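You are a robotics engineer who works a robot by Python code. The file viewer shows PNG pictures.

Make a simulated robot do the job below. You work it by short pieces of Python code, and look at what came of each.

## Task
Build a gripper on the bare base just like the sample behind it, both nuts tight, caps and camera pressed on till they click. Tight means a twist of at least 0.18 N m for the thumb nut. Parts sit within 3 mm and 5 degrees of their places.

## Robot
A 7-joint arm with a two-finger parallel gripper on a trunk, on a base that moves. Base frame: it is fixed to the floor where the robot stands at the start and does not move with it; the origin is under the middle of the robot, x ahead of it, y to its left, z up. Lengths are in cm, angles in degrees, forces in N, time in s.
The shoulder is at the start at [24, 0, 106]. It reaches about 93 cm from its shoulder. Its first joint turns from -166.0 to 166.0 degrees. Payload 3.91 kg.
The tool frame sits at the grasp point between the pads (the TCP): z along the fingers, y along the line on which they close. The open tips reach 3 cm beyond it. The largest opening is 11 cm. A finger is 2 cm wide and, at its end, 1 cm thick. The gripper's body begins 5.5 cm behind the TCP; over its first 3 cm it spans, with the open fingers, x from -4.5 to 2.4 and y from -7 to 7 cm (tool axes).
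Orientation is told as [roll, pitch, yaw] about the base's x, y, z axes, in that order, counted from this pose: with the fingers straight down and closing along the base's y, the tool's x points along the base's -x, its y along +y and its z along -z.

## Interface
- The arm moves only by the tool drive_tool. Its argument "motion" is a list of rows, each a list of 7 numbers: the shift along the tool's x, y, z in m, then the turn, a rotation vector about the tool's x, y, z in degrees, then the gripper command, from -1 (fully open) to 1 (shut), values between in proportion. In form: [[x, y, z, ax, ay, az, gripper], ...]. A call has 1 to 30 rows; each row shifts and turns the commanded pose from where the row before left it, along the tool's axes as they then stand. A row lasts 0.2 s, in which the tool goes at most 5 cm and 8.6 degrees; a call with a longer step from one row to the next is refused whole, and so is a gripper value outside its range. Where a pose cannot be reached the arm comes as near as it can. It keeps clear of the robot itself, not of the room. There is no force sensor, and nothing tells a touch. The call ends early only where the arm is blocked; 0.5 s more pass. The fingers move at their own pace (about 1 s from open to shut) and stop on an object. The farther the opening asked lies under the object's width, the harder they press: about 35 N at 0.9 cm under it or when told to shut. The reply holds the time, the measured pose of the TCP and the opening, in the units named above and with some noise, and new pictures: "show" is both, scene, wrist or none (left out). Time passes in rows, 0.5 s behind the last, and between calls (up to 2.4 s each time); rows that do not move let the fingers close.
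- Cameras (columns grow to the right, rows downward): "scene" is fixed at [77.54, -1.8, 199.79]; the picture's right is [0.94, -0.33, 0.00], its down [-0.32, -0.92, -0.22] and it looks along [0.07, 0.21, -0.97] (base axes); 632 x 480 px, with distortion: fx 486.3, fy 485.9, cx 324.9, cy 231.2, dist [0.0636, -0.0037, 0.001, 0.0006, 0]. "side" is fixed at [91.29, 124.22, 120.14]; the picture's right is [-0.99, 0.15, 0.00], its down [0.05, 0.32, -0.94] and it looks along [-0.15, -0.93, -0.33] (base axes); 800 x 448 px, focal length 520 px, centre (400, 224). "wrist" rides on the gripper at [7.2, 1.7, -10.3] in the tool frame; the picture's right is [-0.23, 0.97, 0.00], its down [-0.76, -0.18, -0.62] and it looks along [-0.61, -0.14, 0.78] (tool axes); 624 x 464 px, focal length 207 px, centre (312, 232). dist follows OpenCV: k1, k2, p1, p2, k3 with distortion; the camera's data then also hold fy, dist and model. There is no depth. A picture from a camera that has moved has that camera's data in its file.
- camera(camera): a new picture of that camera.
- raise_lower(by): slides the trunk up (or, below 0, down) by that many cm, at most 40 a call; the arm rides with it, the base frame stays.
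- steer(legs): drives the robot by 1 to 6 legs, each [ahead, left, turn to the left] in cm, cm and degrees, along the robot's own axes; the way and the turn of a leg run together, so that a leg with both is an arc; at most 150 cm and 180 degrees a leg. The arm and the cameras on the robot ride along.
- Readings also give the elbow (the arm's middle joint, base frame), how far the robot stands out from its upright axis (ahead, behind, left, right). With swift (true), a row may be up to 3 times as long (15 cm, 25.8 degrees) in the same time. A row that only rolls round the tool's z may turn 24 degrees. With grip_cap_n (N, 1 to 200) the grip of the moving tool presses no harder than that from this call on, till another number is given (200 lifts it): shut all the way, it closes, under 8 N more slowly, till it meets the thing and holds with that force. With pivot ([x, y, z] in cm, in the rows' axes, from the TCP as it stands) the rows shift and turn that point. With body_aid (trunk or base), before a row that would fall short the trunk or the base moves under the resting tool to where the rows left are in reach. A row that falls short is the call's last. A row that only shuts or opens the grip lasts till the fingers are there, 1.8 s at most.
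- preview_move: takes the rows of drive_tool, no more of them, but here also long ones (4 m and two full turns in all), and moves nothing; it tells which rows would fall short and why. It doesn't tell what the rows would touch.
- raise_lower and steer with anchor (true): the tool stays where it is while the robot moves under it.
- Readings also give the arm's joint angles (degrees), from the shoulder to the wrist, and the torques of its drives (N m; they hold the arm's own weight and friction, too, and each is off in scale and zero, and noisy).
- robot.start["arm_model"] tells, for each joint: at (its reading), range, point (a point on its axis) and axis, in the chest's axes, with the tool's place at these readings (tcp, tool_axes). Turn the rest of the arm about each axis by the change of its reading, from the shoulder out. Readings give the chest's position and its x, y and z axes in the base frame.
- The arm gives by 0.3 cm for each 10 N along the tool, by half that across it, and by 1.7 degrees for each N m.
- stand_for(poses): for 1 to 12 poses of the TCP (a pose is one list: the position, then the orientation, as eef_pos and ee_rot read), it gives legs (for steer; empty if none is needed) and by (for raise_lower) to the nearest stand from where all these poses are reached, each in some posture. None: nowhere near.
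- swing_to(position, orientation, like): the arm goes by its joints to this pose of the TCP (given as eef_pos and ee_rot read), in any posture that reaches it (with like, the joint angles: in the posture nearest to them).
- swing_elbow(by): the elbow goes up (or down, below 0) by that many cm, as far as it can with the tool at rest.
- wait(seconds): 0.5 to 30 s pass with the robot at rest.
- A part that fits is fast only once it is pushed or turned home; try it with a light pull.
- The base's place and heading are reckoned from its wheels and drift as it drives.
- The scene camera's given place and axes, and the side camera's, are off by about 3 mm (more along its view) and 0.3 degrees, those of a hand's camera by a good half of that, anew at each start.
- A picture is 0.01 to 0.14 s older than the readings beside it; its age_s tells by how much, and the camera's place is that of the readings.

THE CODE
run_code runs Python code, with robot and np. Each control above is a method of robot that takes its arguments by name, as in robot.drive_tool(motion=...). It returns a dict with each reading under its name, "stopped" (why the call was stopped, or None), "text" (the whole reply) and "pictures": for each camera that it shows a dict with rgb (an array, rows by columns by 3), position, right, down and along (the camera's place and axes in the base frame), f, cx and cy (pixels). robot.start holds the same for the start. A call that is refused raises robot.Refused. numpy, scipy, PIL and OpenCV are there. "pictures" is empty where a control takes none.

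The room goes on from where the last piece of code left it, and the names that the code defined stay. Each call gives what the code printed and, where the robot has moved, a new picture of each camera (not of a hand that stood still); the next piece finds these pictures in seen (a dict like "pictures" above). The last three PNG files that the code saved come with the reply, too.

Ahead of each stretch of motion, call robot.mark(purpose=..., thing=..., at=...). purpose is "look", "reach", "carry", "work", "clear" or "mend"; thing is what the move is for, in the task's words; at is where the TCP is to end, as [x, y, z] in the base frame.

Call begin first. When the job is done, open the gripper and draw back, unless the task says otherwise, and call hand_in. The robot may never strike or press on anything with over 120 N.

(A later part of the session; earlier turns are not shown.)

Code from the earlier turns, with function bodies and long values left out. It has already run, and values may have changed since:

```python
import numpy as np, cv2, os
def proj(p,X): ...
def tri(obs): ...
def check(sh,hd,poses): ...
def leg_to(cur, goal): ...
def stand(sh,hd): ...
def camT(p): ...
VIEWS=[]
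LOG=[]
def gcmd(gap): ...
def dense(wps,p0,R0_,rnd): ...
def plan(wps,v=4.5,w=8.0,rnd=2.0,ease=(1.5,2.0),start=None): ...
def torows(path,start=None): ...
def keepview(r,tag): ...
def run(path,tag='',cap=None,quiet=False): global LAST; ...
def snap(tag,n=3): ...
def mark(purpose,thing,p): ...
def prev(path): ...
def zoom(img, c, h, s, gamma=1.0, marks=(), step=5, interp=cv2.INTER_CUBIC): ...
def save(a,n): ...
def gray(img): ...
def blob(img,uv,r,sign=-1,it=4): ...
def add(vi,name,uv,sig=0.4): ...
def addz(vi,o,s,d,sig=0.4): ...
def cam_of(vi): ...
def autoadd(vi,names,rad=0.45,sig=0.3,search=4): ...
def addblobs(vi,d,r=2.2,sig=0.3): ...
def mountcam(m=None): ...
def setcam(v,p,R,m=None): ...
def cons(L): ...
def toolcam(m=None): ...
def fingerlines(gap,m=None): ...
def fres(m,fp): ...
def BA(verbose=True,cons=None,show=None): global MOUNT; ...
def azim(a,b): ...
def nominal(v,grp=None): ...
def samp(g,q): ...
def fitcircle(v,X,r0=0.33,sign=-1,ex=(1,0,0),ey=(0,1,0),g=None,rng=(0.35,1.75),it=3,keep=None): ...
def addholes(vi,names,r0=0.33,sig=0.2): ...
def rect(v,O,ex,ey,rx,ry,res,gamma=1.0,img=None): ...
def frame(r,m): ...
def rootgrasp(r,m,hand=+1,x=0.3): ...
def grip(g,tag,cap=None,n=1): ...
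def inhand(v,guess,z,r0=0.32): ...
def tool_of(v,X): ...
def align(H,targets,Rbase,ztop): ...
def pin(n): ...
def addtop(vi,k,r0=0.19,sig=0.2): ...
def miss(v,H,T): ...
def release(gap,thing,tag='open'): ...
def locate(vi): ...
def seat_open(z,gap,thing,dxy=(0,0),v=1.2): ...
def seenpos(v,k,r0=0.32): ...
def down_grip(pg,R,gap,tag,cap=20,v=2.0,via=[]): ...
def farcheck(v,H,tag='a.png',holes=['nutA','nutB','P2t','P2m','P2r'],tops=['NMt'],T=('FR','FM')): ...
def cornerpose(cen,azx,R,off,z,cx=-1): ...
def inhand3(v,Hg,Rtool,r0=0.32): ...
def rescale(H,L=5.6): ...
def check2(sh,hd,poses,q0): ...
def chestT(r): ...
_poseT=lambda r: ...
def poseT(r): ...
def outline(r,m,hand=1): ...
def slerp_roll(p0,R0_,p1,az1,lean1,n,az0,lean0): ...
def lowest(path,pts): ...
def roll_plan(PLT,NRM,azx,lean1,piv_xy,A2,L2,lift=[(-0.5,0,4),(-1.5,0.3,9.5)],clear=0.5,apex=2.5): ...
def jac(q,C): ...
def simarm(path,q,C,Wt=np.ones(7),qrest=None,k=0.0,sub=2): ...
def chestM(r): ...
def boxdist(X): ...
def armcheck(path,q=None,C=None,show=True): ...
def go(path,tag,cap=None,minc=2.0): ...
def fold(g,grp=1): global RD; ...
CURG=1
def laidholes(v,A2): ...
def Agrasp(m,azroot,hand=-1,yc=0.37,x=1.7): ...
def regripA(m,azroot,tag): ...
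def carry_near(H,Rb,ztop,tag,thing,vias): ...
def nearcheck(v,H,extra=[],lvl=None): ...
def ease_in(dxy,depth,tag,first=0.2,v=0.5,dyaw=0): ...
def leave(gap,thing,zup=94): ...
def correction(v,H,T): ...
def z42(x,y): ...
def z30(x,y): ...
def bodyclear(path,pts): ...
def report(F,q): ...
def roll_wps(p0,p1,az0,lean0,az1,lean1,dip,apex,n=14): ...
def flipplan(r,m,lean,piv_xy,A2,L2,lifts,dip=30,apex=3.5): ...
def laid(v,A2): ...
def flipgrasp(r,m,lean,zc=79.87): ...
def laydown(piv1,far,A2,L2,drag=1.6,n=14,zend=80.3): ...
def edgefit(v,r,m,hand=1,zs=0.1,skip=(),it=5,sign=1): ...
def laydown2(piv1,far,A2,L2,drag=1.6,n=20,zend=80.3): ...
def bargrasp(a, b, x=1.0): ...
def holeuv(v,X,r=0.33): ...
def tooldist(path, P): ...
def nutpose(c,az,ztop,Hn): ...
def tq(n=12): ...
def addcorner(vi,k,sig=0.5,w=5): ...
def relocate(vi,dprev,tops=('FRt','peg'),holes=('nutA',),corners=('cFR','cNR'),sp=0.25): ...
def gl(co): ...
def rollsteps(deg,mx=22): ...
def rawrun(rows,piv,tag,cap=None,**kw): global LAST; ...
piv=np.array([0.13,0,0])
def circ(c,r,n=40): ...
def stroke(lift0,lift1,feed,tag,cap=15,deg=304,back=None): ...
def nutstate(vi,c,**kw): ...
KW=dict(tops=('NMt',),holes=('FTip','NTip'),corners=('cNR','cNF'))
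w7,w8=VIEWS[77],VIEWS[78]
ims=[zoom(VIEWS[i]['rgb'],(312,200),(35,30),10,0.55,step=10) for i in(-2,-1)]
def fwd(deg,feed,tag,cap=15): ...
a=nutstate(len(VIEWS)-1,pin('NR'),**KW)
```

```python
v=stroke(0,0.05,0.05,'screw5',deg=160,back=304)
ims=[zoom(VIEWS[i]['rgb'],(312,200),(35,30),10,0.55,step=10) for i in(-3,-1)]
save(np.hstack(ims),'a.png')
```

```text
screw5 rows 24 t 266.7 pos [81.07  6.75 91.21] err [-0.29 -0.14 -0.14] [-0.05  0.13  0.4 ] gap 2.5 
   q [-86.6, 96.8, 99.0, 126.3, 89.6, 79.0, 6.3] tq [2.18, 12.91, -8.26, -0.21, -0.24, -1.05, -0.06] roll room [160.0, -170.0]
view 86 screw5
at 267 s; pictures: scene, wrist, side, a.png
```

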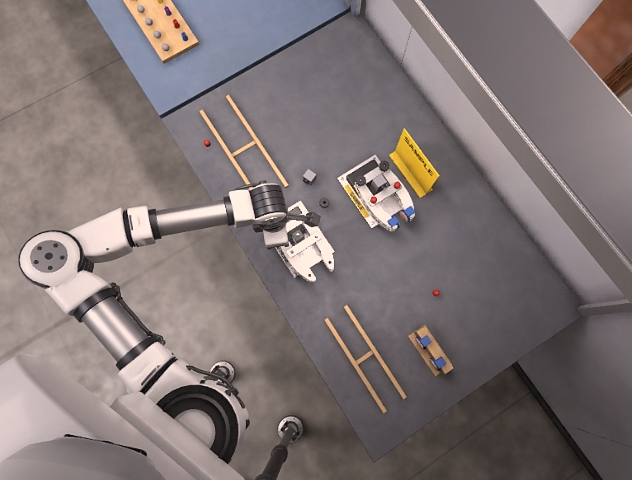

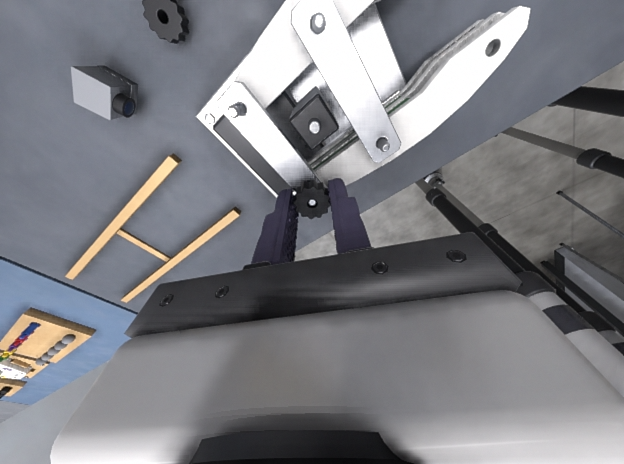

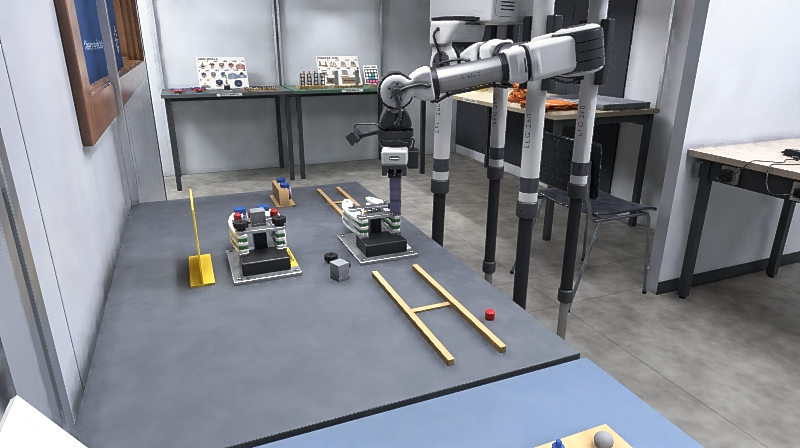

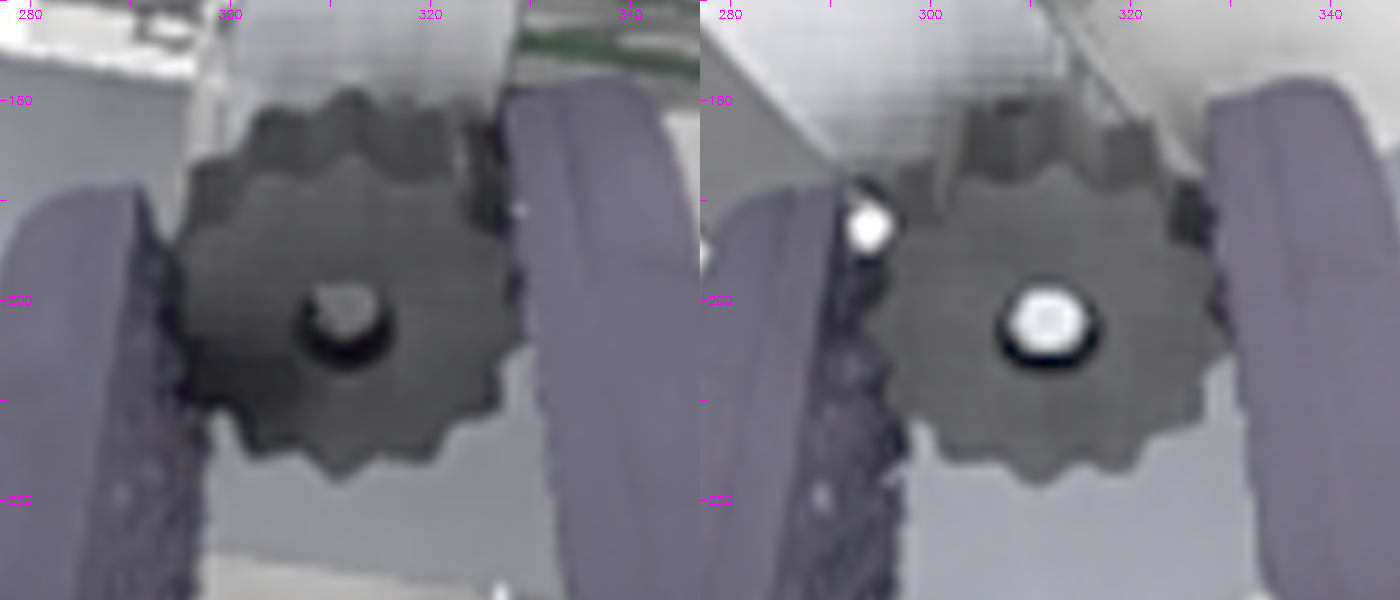

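```python
v=fwd(144,0.03,'screw6')
a=nutstate(len(VIEWS)-1,pin('NR'),**KW)
save(np.hstack([zoom(VIEWS[85]['rgb'],(312,200),(35,30),12,0.55,step=10),a]),'a.png')
```

```text
screw6 rows 8 t 268.7 pos [81.42  6.77 91.13] err [-0.18 -0.08 -0.19] [-0.35  0.24  0.1 ] gap 2.5 
   q [-86.2, 96.4, 98.6, 125.9, 89.6, 79.4, 150.4] tq [0.07, 13.14, -8.28, -0.96, 0.02, -0.68, -0.04] roll room [20.0, -320.0]
view 87 screw6
hand [81.2   6.74 91.14] [-0.4  -0.11 -0.18  0.   -0.04  0.35]
at 269 s; pictures: scene, wrist, side, a.png
```

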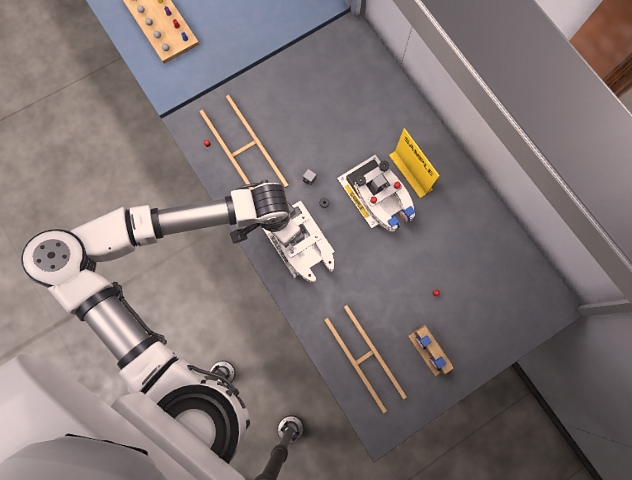

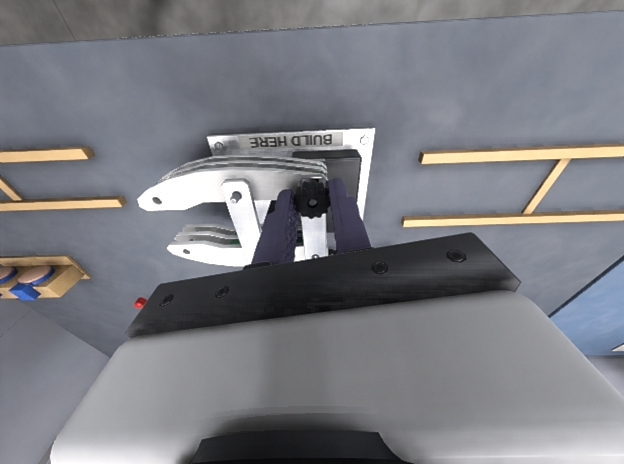

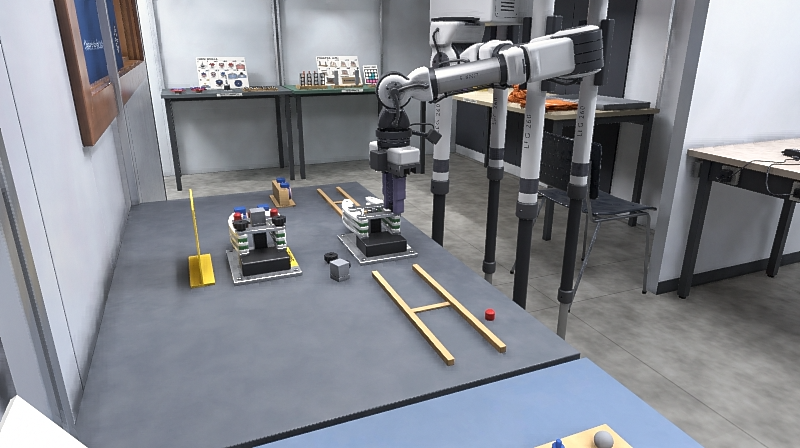

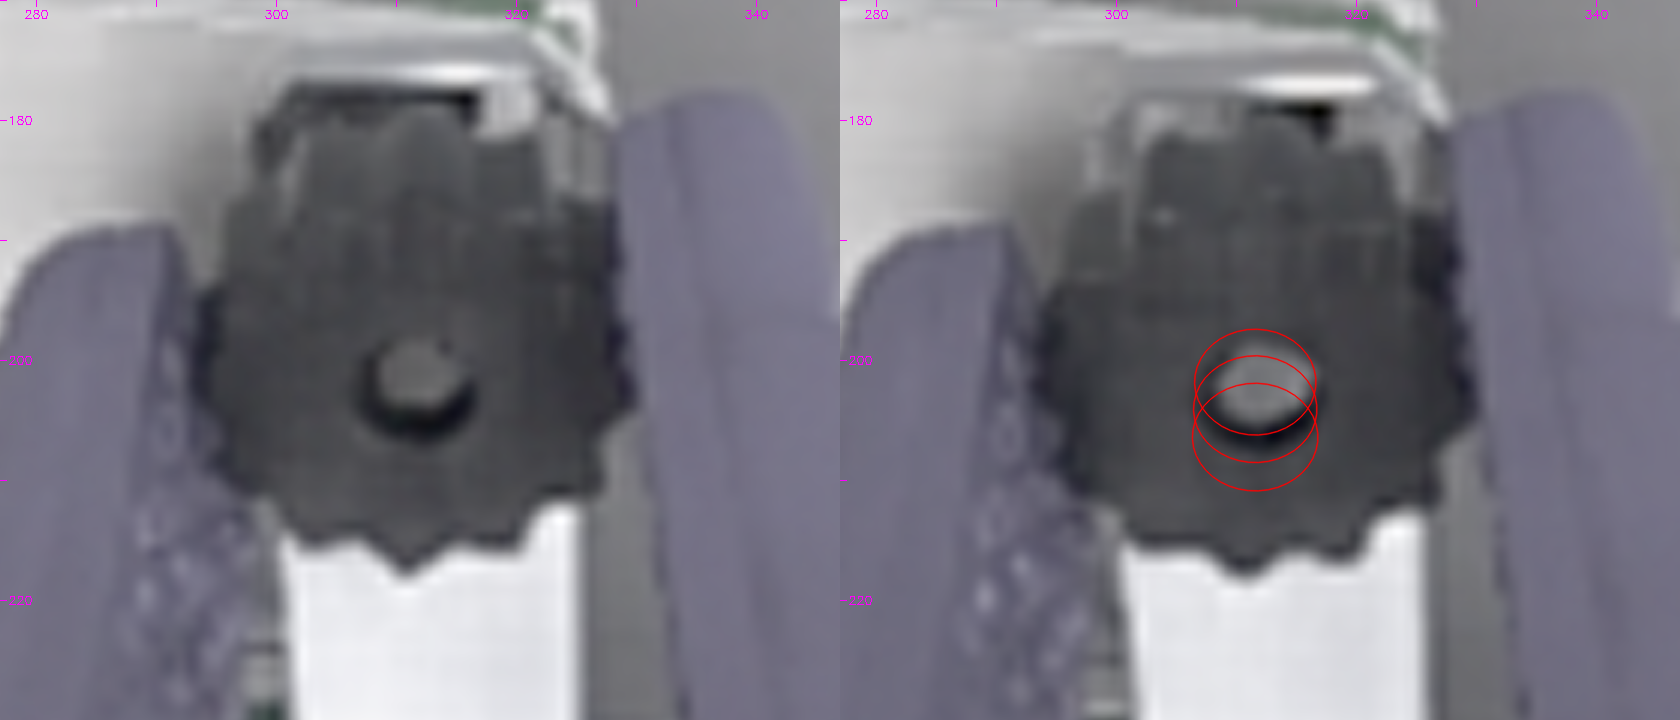

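```python
v=stroke(0,0.08,0.03,'screw7',deg=136,back=304)
ims=[zoom(VIEWS[i]['rgb'],(312,200),(35,30),10,0.55,step=10) for i in(-3,-1)]
save(np.hstack(ims),'a.png')
```

```text
screw7 rows 23 t 275.3 pos [81.    6.69 91.25] err [-0.34 -0.14 -0.12] [-0.09  0.4   0.3 ] gap 2.5 
   q [-86.6, 97.3, 98.9, 126.4, 89.1, 78.9, -17.7] tq [1.3, 14.03, -8.88, -1.6, 0.32, -1.25, -0.08] roll room [190.0, -150.0]
view 88 screw7
at 275 s; pictures: scene, wrist, side, a.png
```

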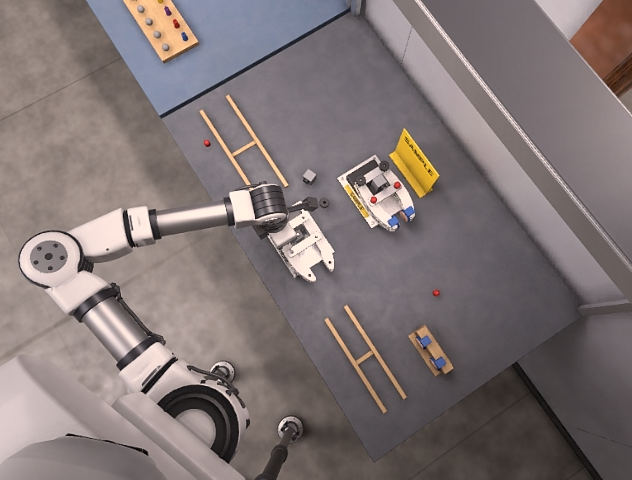

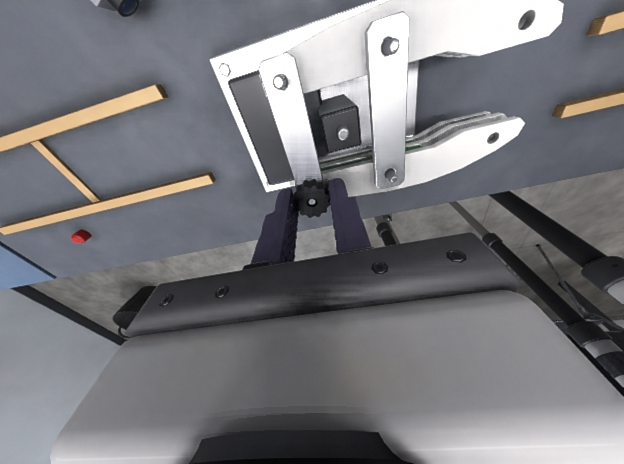

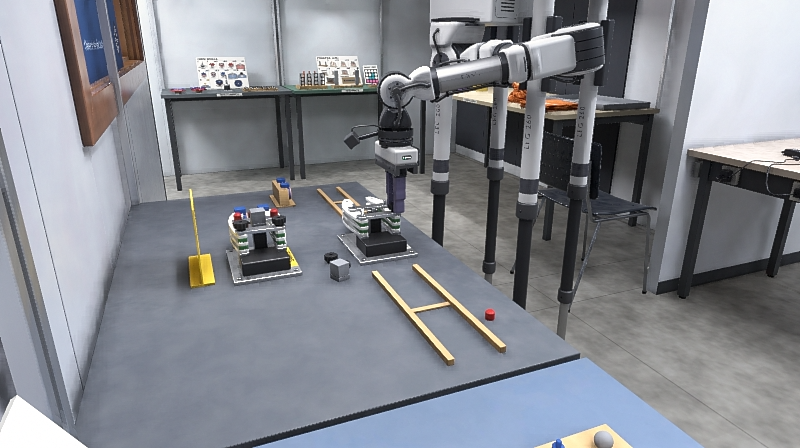

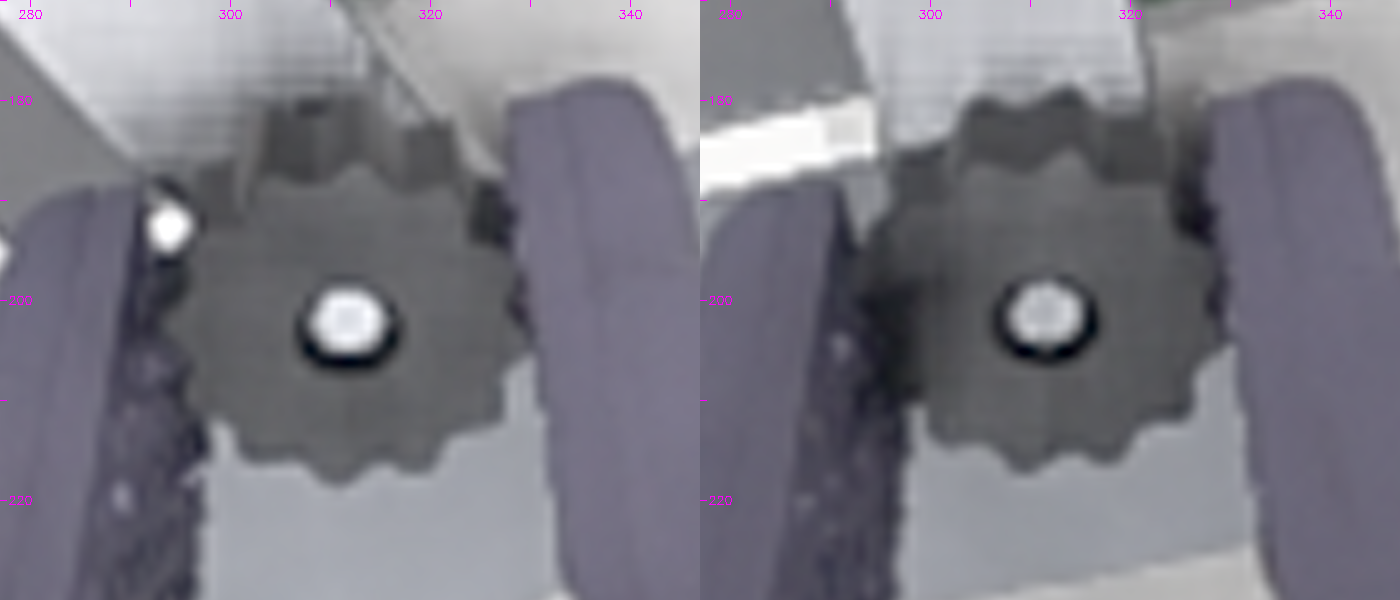

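```python
v=fwd(168,0.03,'screw8')
a=nutstate(len(VIEWS)-1,pin('NR'),**KW)
save(np.hstack([zoom(VIEWS[88]['rgb'],(312,200),(35,30),12,0.55,step=10),zoom(v['rgb'],(312,200),(35,30),12,0.55,step=10)]),'a.png')
```

```text
screw8 rows 9 t 277.6 pos [81.45  6.62 91.32] err [-0.15 -0.23 -0.02] [-0.33  0.14  0.6 ] gap 2.52 
   q [-86.4, 96.3, 98.0, 125.9, 89.2, 79.8, 150.1] tq [0.05, 14.53, -7.75, -0.77, 0.04, -0.08, 0.13] roll room [20.0, -320.0]
view 89 screw8
hand [81.29  6.74 91.19] [-0.31 -0.1  -0.15 -0.02  0.07  0.54]
at 278 s; pictures: scene, wrist, side, a.png
```

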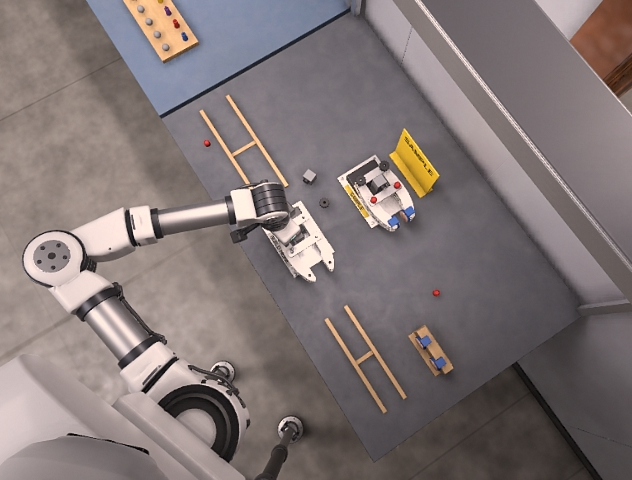

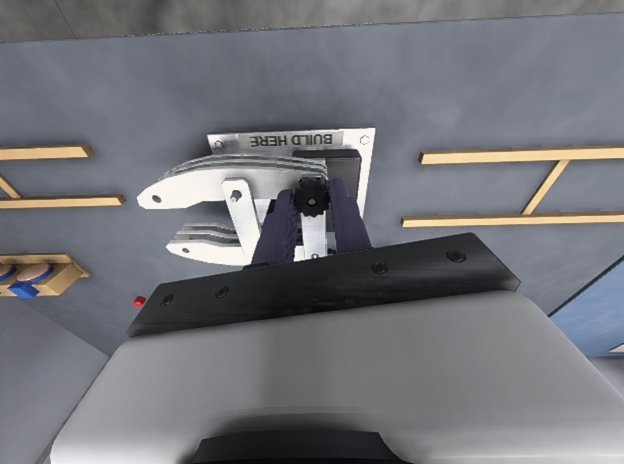

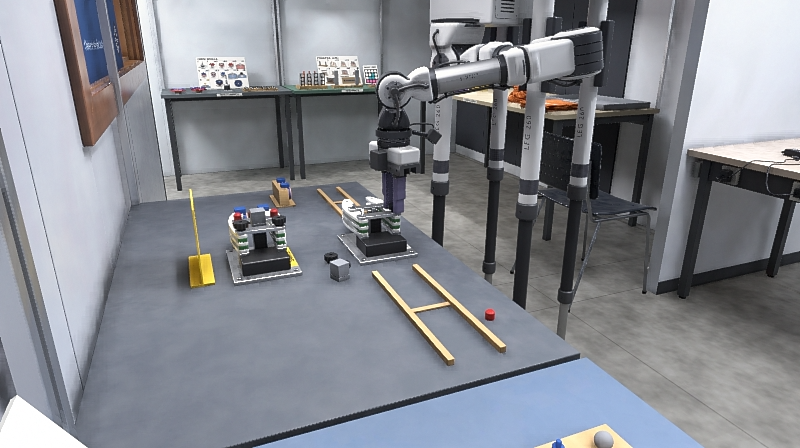

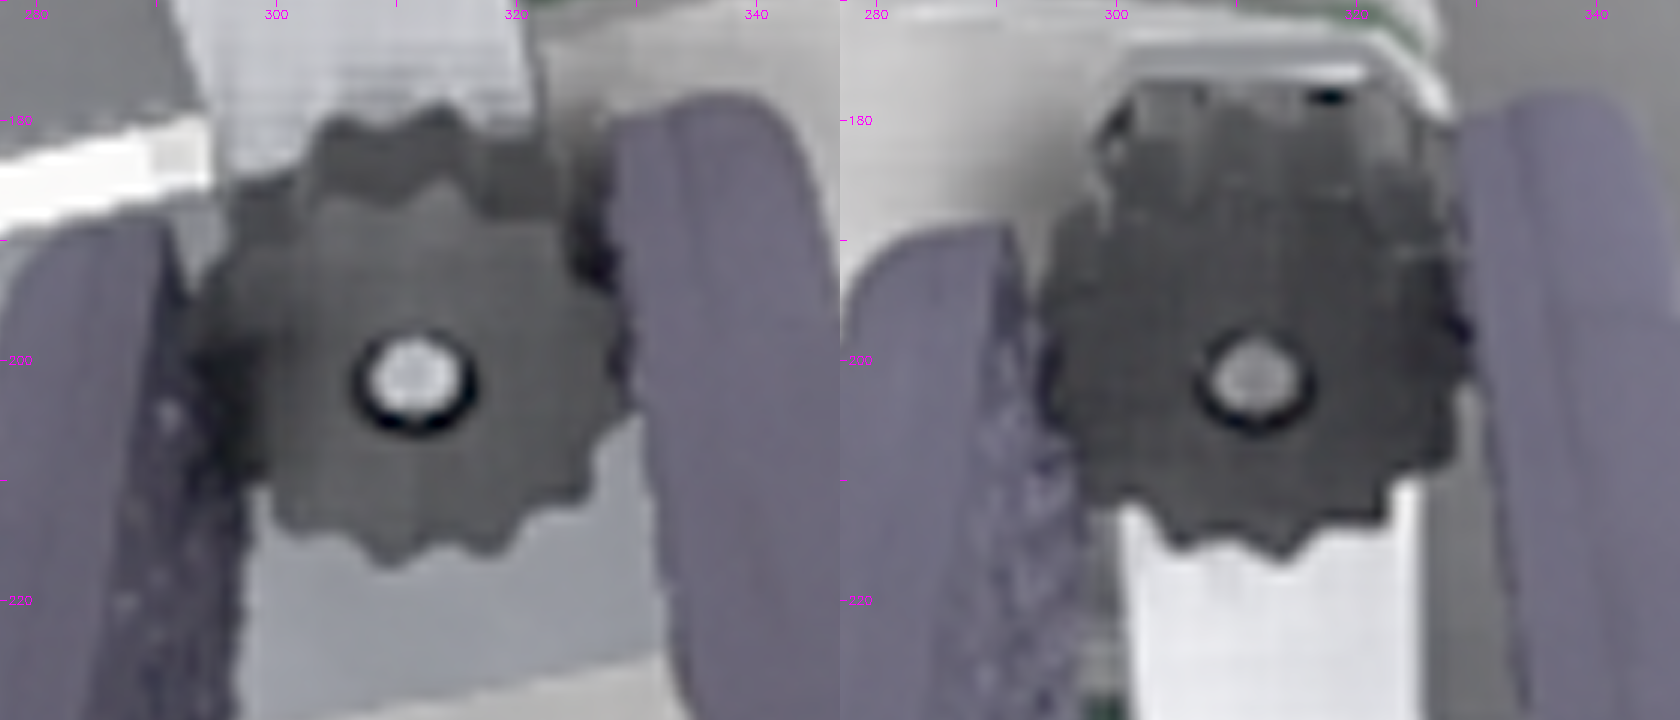

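```python
rawrun([[0,0,0,0,0,0,1.0],[0,0,0,0,0,4,1.0],[0,0,0,0,0,5,1.0],[0,0,0,0,0,3,1.0]],piv,'tighten',cap=27); v=nominal(snap('tighten'),CURG)
save(np.hstack([zoom(VIEWS[i]['rgb'],(312,200),(35,30),12,0.55,step=10) for i in(-2,-1)]),'a.png')
print([ (t,r_['joint torques'][6]) for t,p,R,r_ in LOG[-24:]])
```

```text
tighten rows 4 t 279.0 pos [81.47  6.57 91.32] err [-0.13 -0.25 -0.02] [-0.2  -0.09  0.3 ] gap 2.48 
   q [-86.4, 96.4, 98.0, 126.1, 89.4, 79.6, 162.2] tq [0.71, 14.05, -7.57, -0.94, -0.12, -0.05, 0.08] roll room [10.0, -330.0]
view 90 tighten
[('B2over', -0.09), ('B2in', -0.03), ('seat', -0.12), ('open', -0.02), ('B1hover', 0.0), ('B1grip', -0.07), ('B1over', 0.03), ('B1in', 0.0), ('seat', -0.12), ('open', 0.01), ('nutBhover', -0.01), ('nutBgrip', -0.03), ('nutBover', 0.0), ('nutBin', 0.02), ('nutBdown', -0.06), ('screw1', 0.01), ('screw2', 0.04), ('screw3', -0.05), ('screw4', -0.04), ('screw5', -0.06), ('screw6', -0.04), ('screw7', -0.08), ('screw8', 0.13), ('tighten', 0.08)]
at 279 s; pictures: scene, wrist, side, a.png
```

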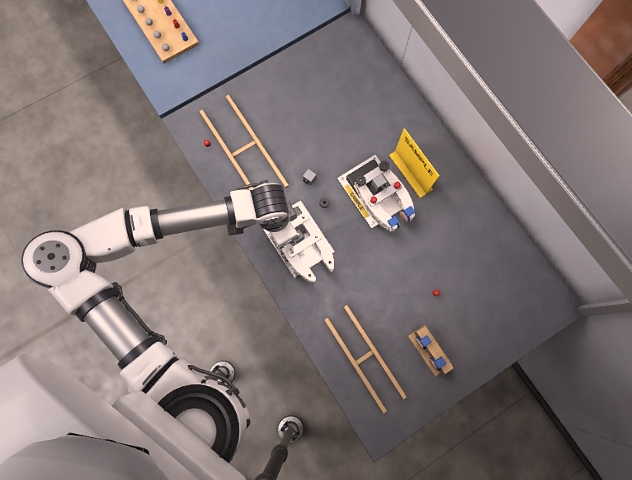

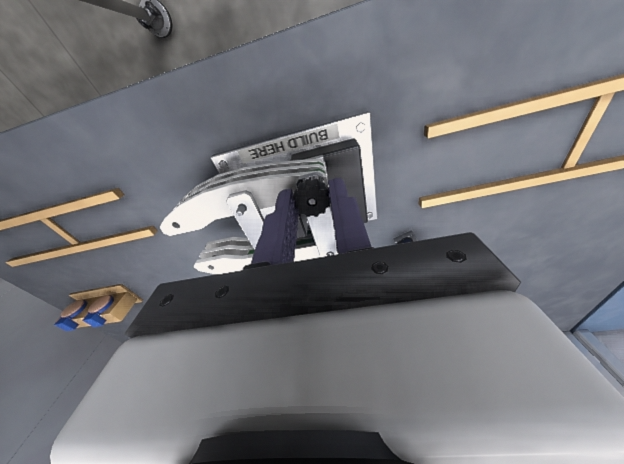

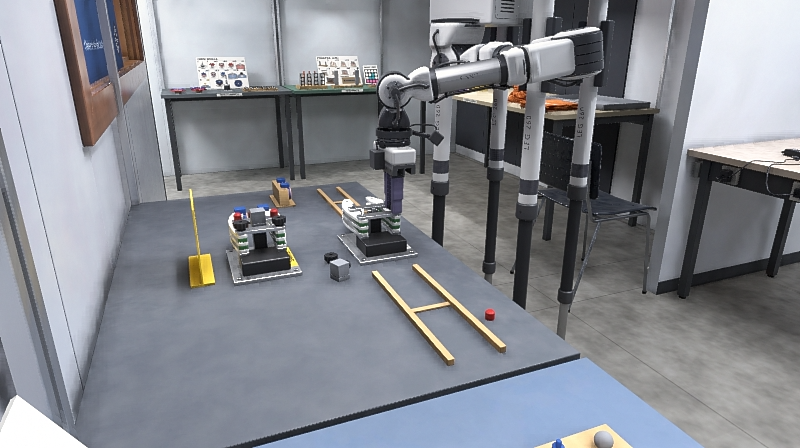

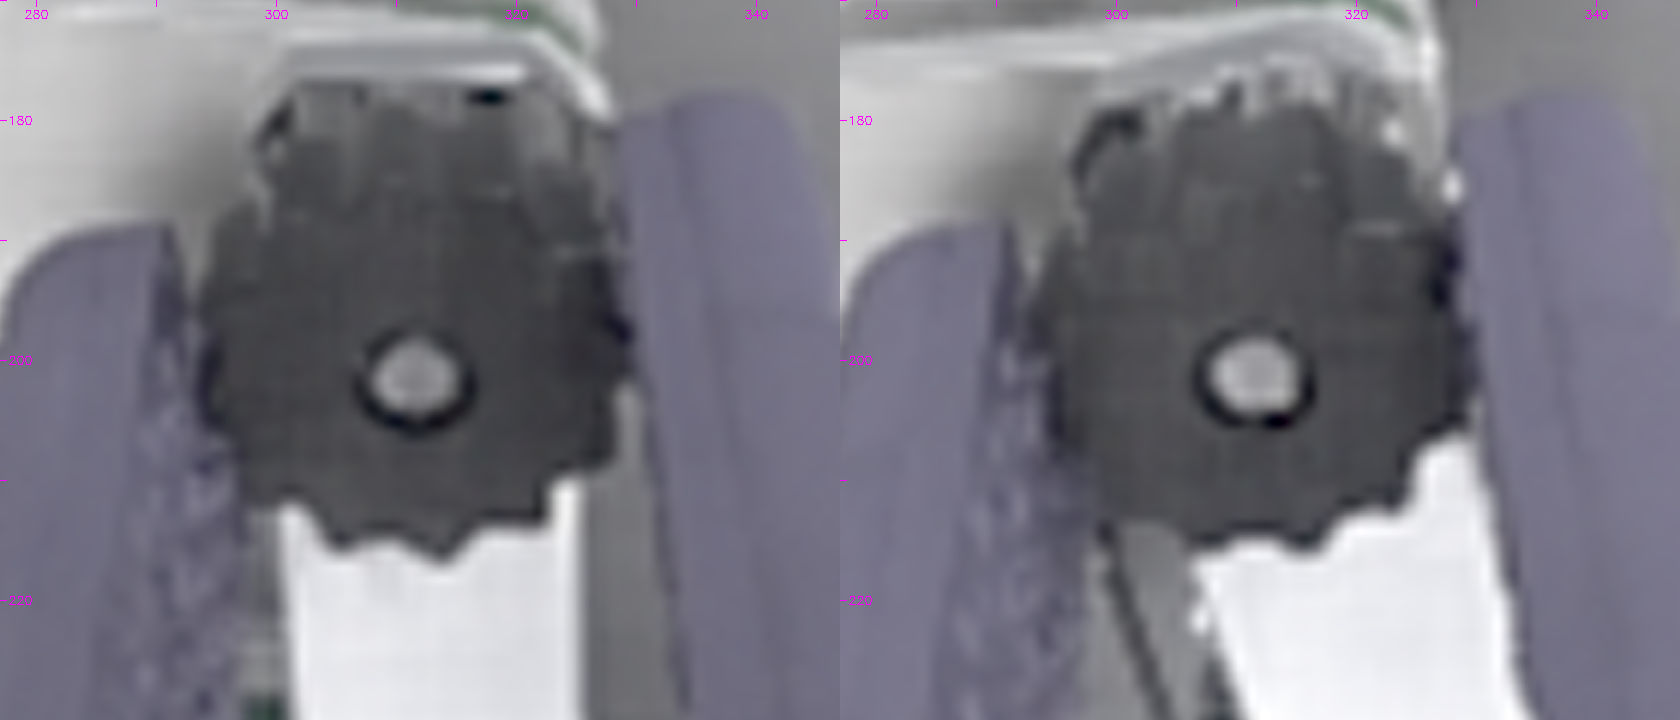

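```python
rawrun([[0,0,0,0,0,0,1.0],[0,0,0,0,0,5,1.0]],piv,'tighten2',cap=200)
r_=robot.wait(seconds=0.5); print(r_['joint torques'],r_['joint angles'],r_['finger_gap'],r_['time'])
v=nominal(snap('tighten2'),CURG)
save(np.hstack([zoom(VIEWS[i]['rgb'],(312,200),(35,30),12,0.55,step=10) for i in(-2,-1)]),'a.png')
```

```text
tighten2 rows 2 t 279.8 pos [81.28  6.69 91.29] err [-0.32 -0.12 -0.05] [-0.1   0.01  0.8 ] gap 2.46 
   q [-86.4, 96.5, 98.1, 126.3, 89.4, 79.6, 166.6] tq [1.43, 13.59, -7.94, -0.52, -0.12, -0.67, 0.21] roll room [0.0, -340.0]
[1.14, 13.06, -8.15, -0.53, -0.31, -0.7, 0.18] [-86.4, 96.5, 98.1, 126.2, 89.4, 79.7, 166.8] 2.45 280.3
view 91 tighten2
at 280 s; pictures: scene, wrist, side, a.png
```

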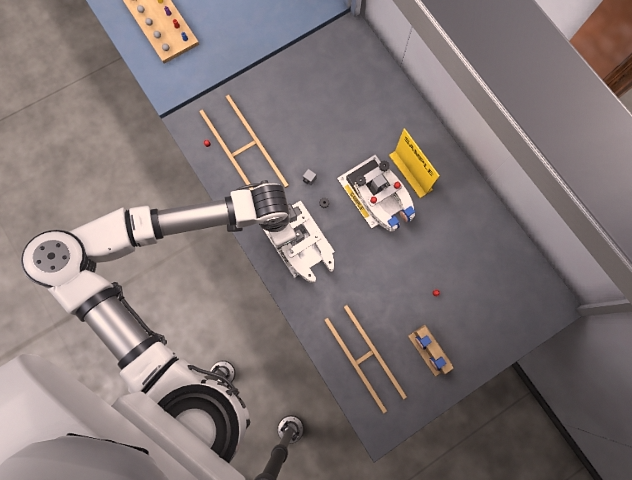

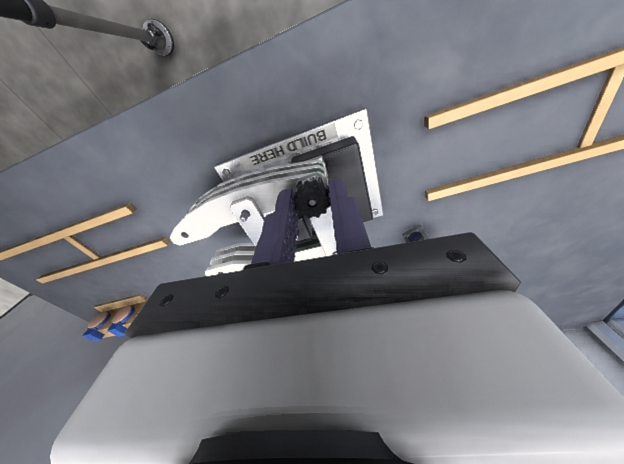

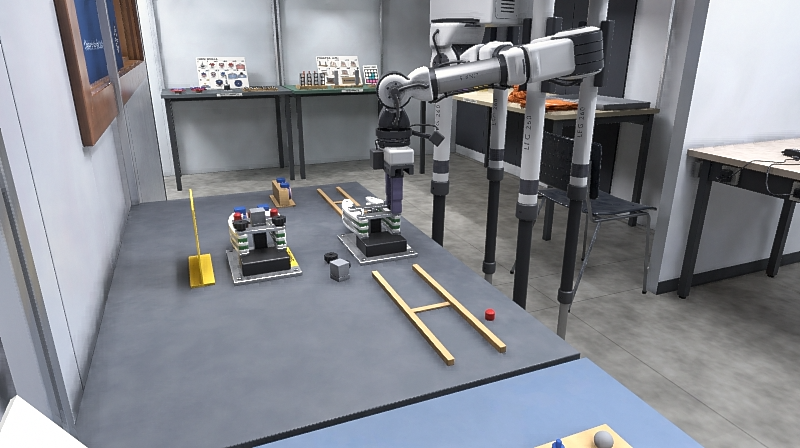

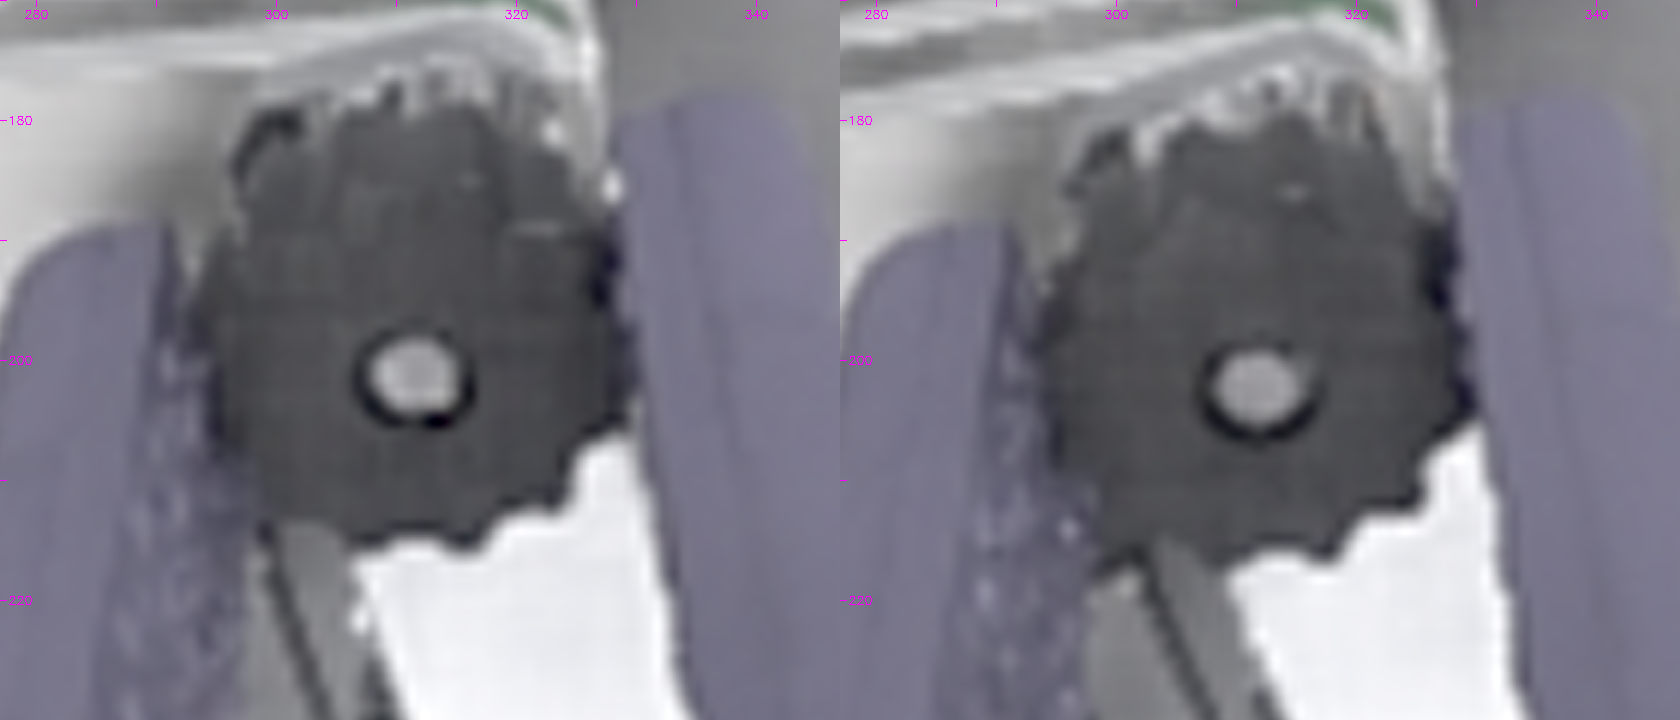

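```python
T=[robot.wait(seconds=0.5) for i in range(3)]
print([t['joint torques'][6] for t in T],[t['joint angles'][6] for t in T])
idle=[r_['joint torques'][6] for t,p,R,r_ in LOG if abs(R[2,2]+1)<1e-3 and not t.startswith(('screw8','tighten'))]
print(np.mean(idle),np.std(idle),len(idle))
```

```text
[-0.11, 0.16, -0.14] [166.9, 166.9, 167.0]
-0.05093333333333333 0.048060332453652 75
at 282 s; pictures: scene, wrist, side
```

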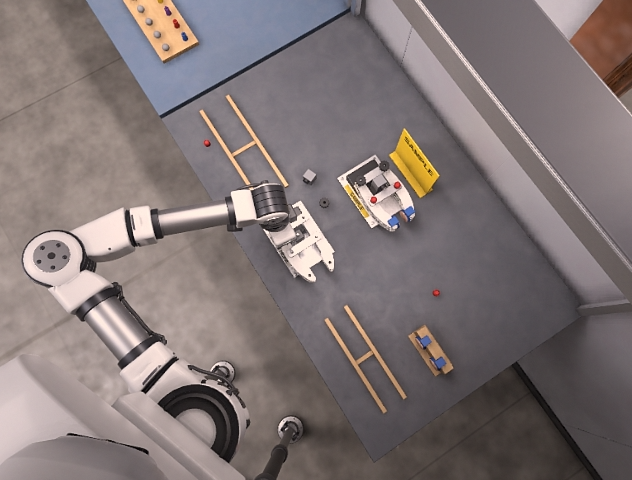

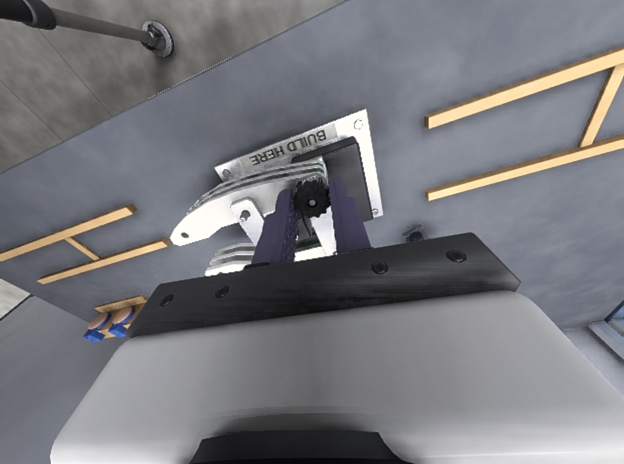

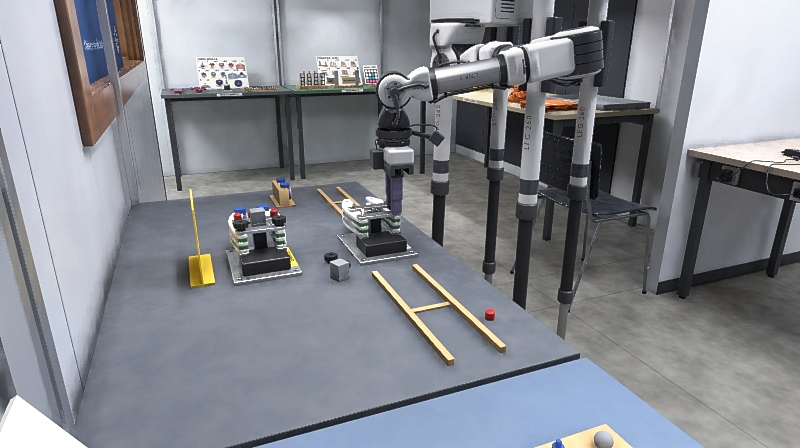

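```python
def ribphase(v,z=1.9):
    c=toolcam(); c['rgb']=v['rgb']; g=gray(v['rgb'])
    X,r_,e_=fitcircle(c,(0.1,0,z),0.36,it=5,rng=(0.75,1.5))
    an=np.radians(np.arange(135,226,1.0)); rs=np.linspace(0.95,1.55,40)
    P=X+rs[None,:,None]*np.c_[np.cos(an),np.sin(an),0*an][:,None,:]; val=samp(g,proj(c,P.reshape(-1,3))).reshape(len(an),-1)
    lo=val[:,:4].mean(1); hi=val[:,-4:].mean(1); ok=hi-lo>25
    re=rs[0]+(rs[1]-rs[0])*(1-np.clip((val-lo[:,None])/(hi-lo+1e-9)[:,None],0,1)).sum(1)
    A=np.c_[np.cos(12*an),np.sin(12*an),np.cos(an),np.sin(an),1+0*an][ok]; s=np.linalg.lstsq(A,re[ok],rcond=None)[0]
    ph=np.degrees(np.arctan2(s[1],s[0]))/12
    return ph%30,np.hypot(s[0],s[1]),ok.sum(),X
v=nominal(snap('rest'),CURG)
for i in range(81,len(VIEWS)):
    w=VIEWS[i]; ph,amp,n_,X=ribphase(w); Rm=w['meas'][1] if i!=81 else w['cmd'][1]; az=np.degrees(np.arctan2(Rm[1,0],Rm[0,0]))
    print(i,w['tag'],'in-hand %.1f amp %.3f n %d'%(ph,amp,n_),X[:2],'az %.1f'%az,'world cw %.1f'%((ph-az)%30))
```

```text
view 92 rest
81 nutBdown in-hand 6.5 amp 0.074 n 69 [0.11 0.01] az 130.0 world cw 26.5
82 screw1 in-hand 7.5 amp 0.082 n 88 [-0.02 -0.02] az -169.7 world cw 27.2
83 screw2 in-hand 11.6 amp 0.090 n 91 [ 0.14 -0.02] az -169.8 world cw 1.4
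84 screw3 in-hand 15.8 amp 0.085 n 91 [ 0.11 -0.02] az 22.2 world cw 23.6
85 screw4 in-hand 15.9 amp 0.089 n 91 [ 0.11 -0.01] az -169.7 world cw 5.6
86 screw5 in-hand 17.8 amp 0.077 n 91 [ 0.09 -0.01] az -25.6 world cw 13.4
87 screw6 in-hand 18.4 amp 0.087 n 91 [0.11 0.01] az -169.9 world cw 8.3
88 screw7 in-hand 20.6 amp 0.087 n 91 [ 0.15 -0.02] az -1.7 world cw 22.3
89 screw8 in-hand 6.8 amp 0.080 n 91 [ 0.16 -0.  ] az -169.4 world cw 26.2
90 tighten in-hand 28.3 amp 0.072 n 87 [ 0.18 -0.  ] az 178.3 world cw 30.0
91 tighten2 in-hand 23.1 amp 0.056 n 81 [ 0.09 -0.  ] az 173.8 world cw 29.3
92 rest in-hand 22.1 amp 0.059 n 82 [ 0.1  -0.01] az 173.8 world cw 28.3
at 282 s; pictures: none, as the robot has not moved
```

```python
g_=gcmd(3.4)
rows=[[0,0,0,0,0,0,g_],[0,0,0,0,0,-12,g_],[0,0,0,0,0,-24,g_],[0,0,0,0,0,-12,g_],[0,0,0,0,0,0,1.0],[0,0,0,0,0,0,1.0],[0,0,0,0,0,6,1.0],[0,0,0,0,0,8,1.0],[0,0,0,0,0,8,1.0],[0,0,0,0,0,8,1.0]]
rawrun(rows,piv,'tighten3',cap=200); v=nominal(snap('tighten3'),CURG)
ph,amp,n_,X=ribphase(v); Rm=v['meas'][1]; az=np.degrees(np.arctan2(Rm[1,0],Rm[0,0])); print('in-hand %.1f amp %.3f n %d'%(ph,amp,n_),X[:2],'az %.1f'%az,'world cw %.1f'%((ph-az)%30))
save(np.hstack([zoom(VIEWS[i]['rgb'],(312,200),(35,30),12,0.55,step=10) for i in(89,-1)]),'a.png')
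```

```text
tighten3 rows 10 t 285.6 pos [81.4   6.76 91.36] err [-0.2  -0.09  0.02] [-0.08 -0.12  0.7 ] gap 2.47 
   q [-86.4, 96.3, 98.3, 126.1, 89.8, 79.4, 148.8] tq [0.11, 14.4, -7.77, 0.1, -0.24, 0.07, 0.21] roll room [20.0, -320.0]
view 93 tighten3
in-hand 29.9 amp 0.068 n 91 [ 0.21 -0.01] az -168.3 world cw 18.2
at 286 s; pictures: scene, wrist, side, a.png
```

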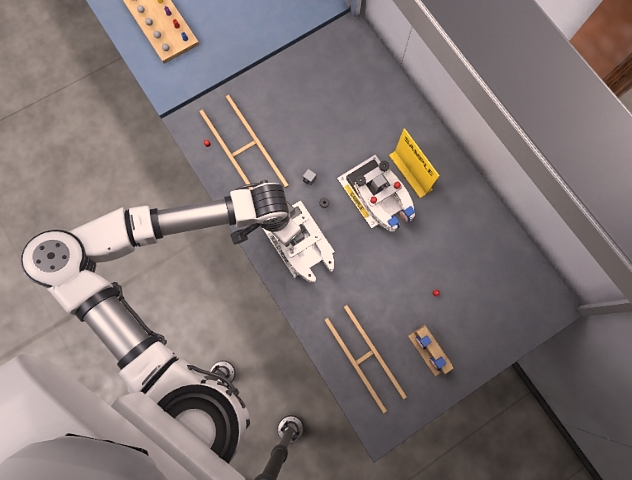

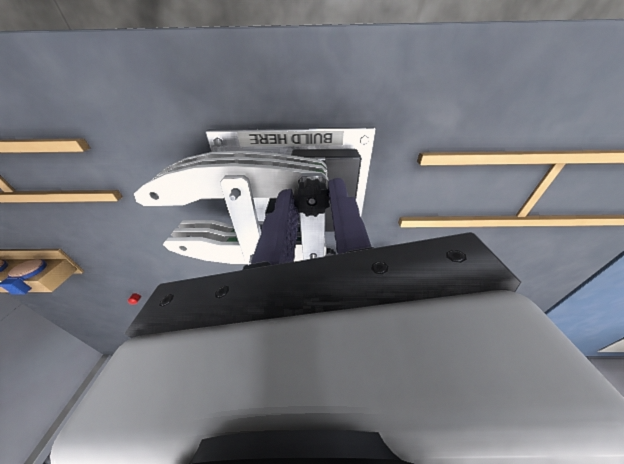

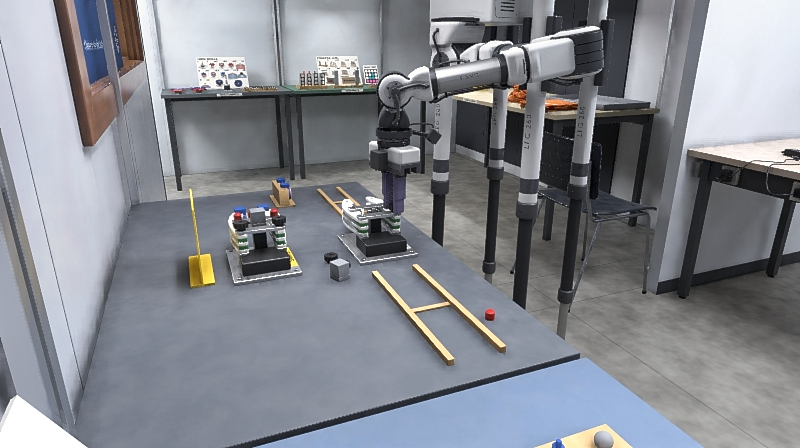

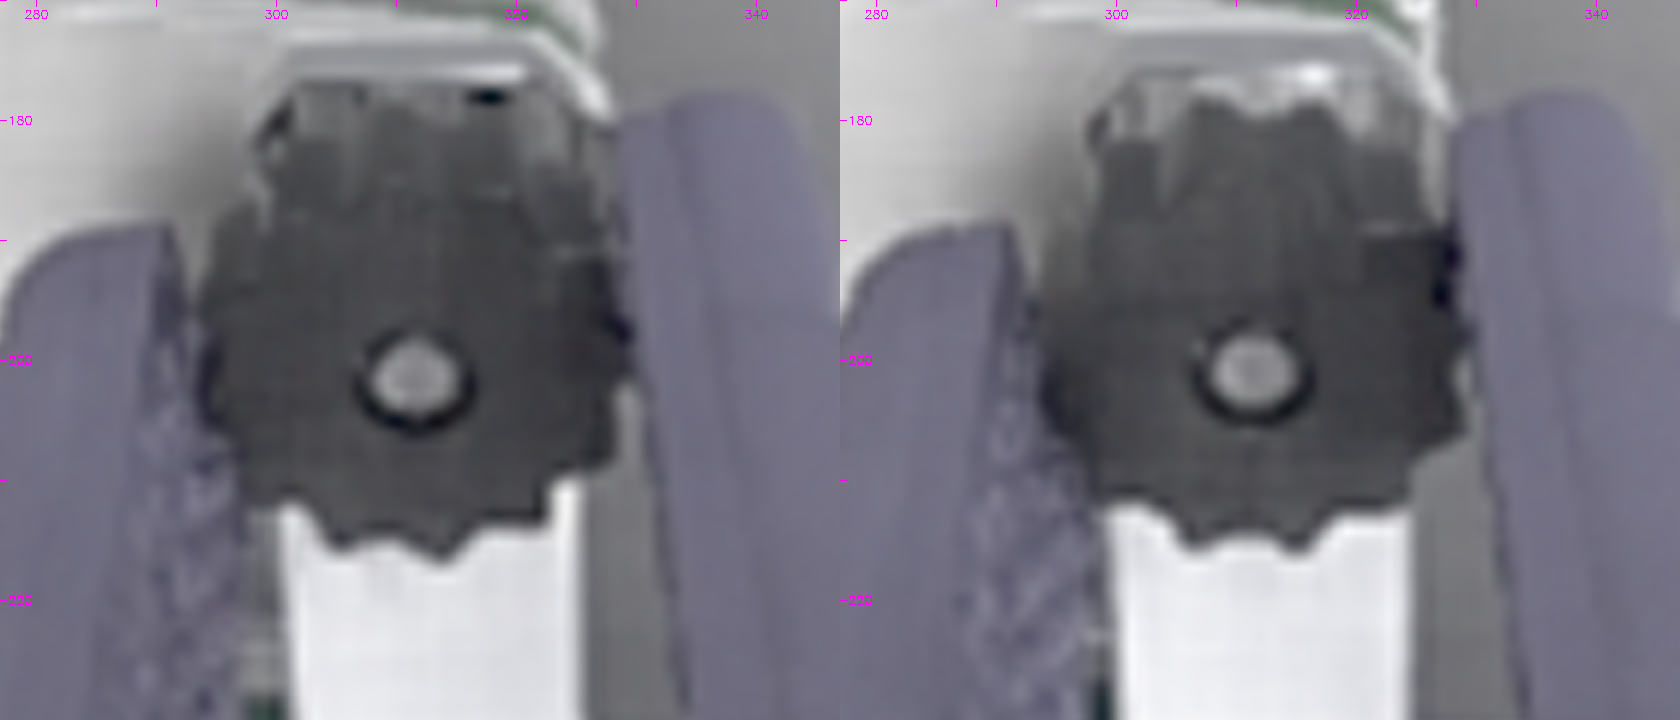

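```python
def phase(v):
    ph,amp,n_,X=ribphase(v); Rm=v['meas'][1]; az=np.degrees(np.arctan2(Rm[1,0],Rm[0,0])); print('in-hand %.1f amp %.3f n %d'%(ph,amp,n_),X[:2],'az %.1f'%az,'world cw %.1f'%((ph-az)%30))
rawrun([[0,0,0,0,0,8,1.0],[0,0,0,0,0,8,1.0]],piv,'tighten4',cap=200); v=nominal(snap('tighten4'),CURG); phase(v)
save(np.hstack([zoom(VIEWS[i]['rgb'],(312,200),(35,30),12,0.55,step=10) for i in(-2,-1)]),'a.png')
```

```text
tighten4 rows 2 t 286.4 pos [81.38  6.72 91.32] err [-0.22 -0.1  -0.02] [0. 0. 1.] gap 2.43 
   q [-86.3, 96.5, 98.5, 126.2, 89.8, 79.3, 164.4] tq [0.9, 13.66, -7.67, 0.22, -0.08, -0.37, 0.32] roll room [0.0, -330.0]
view 94 tighten4
in-hand 15.6 amp 0.077 n 87 [ 0.17 -0.  ] az 176.0 world cw 19.6
at 286 s; pictures: scene, wrist, side, a.png
```

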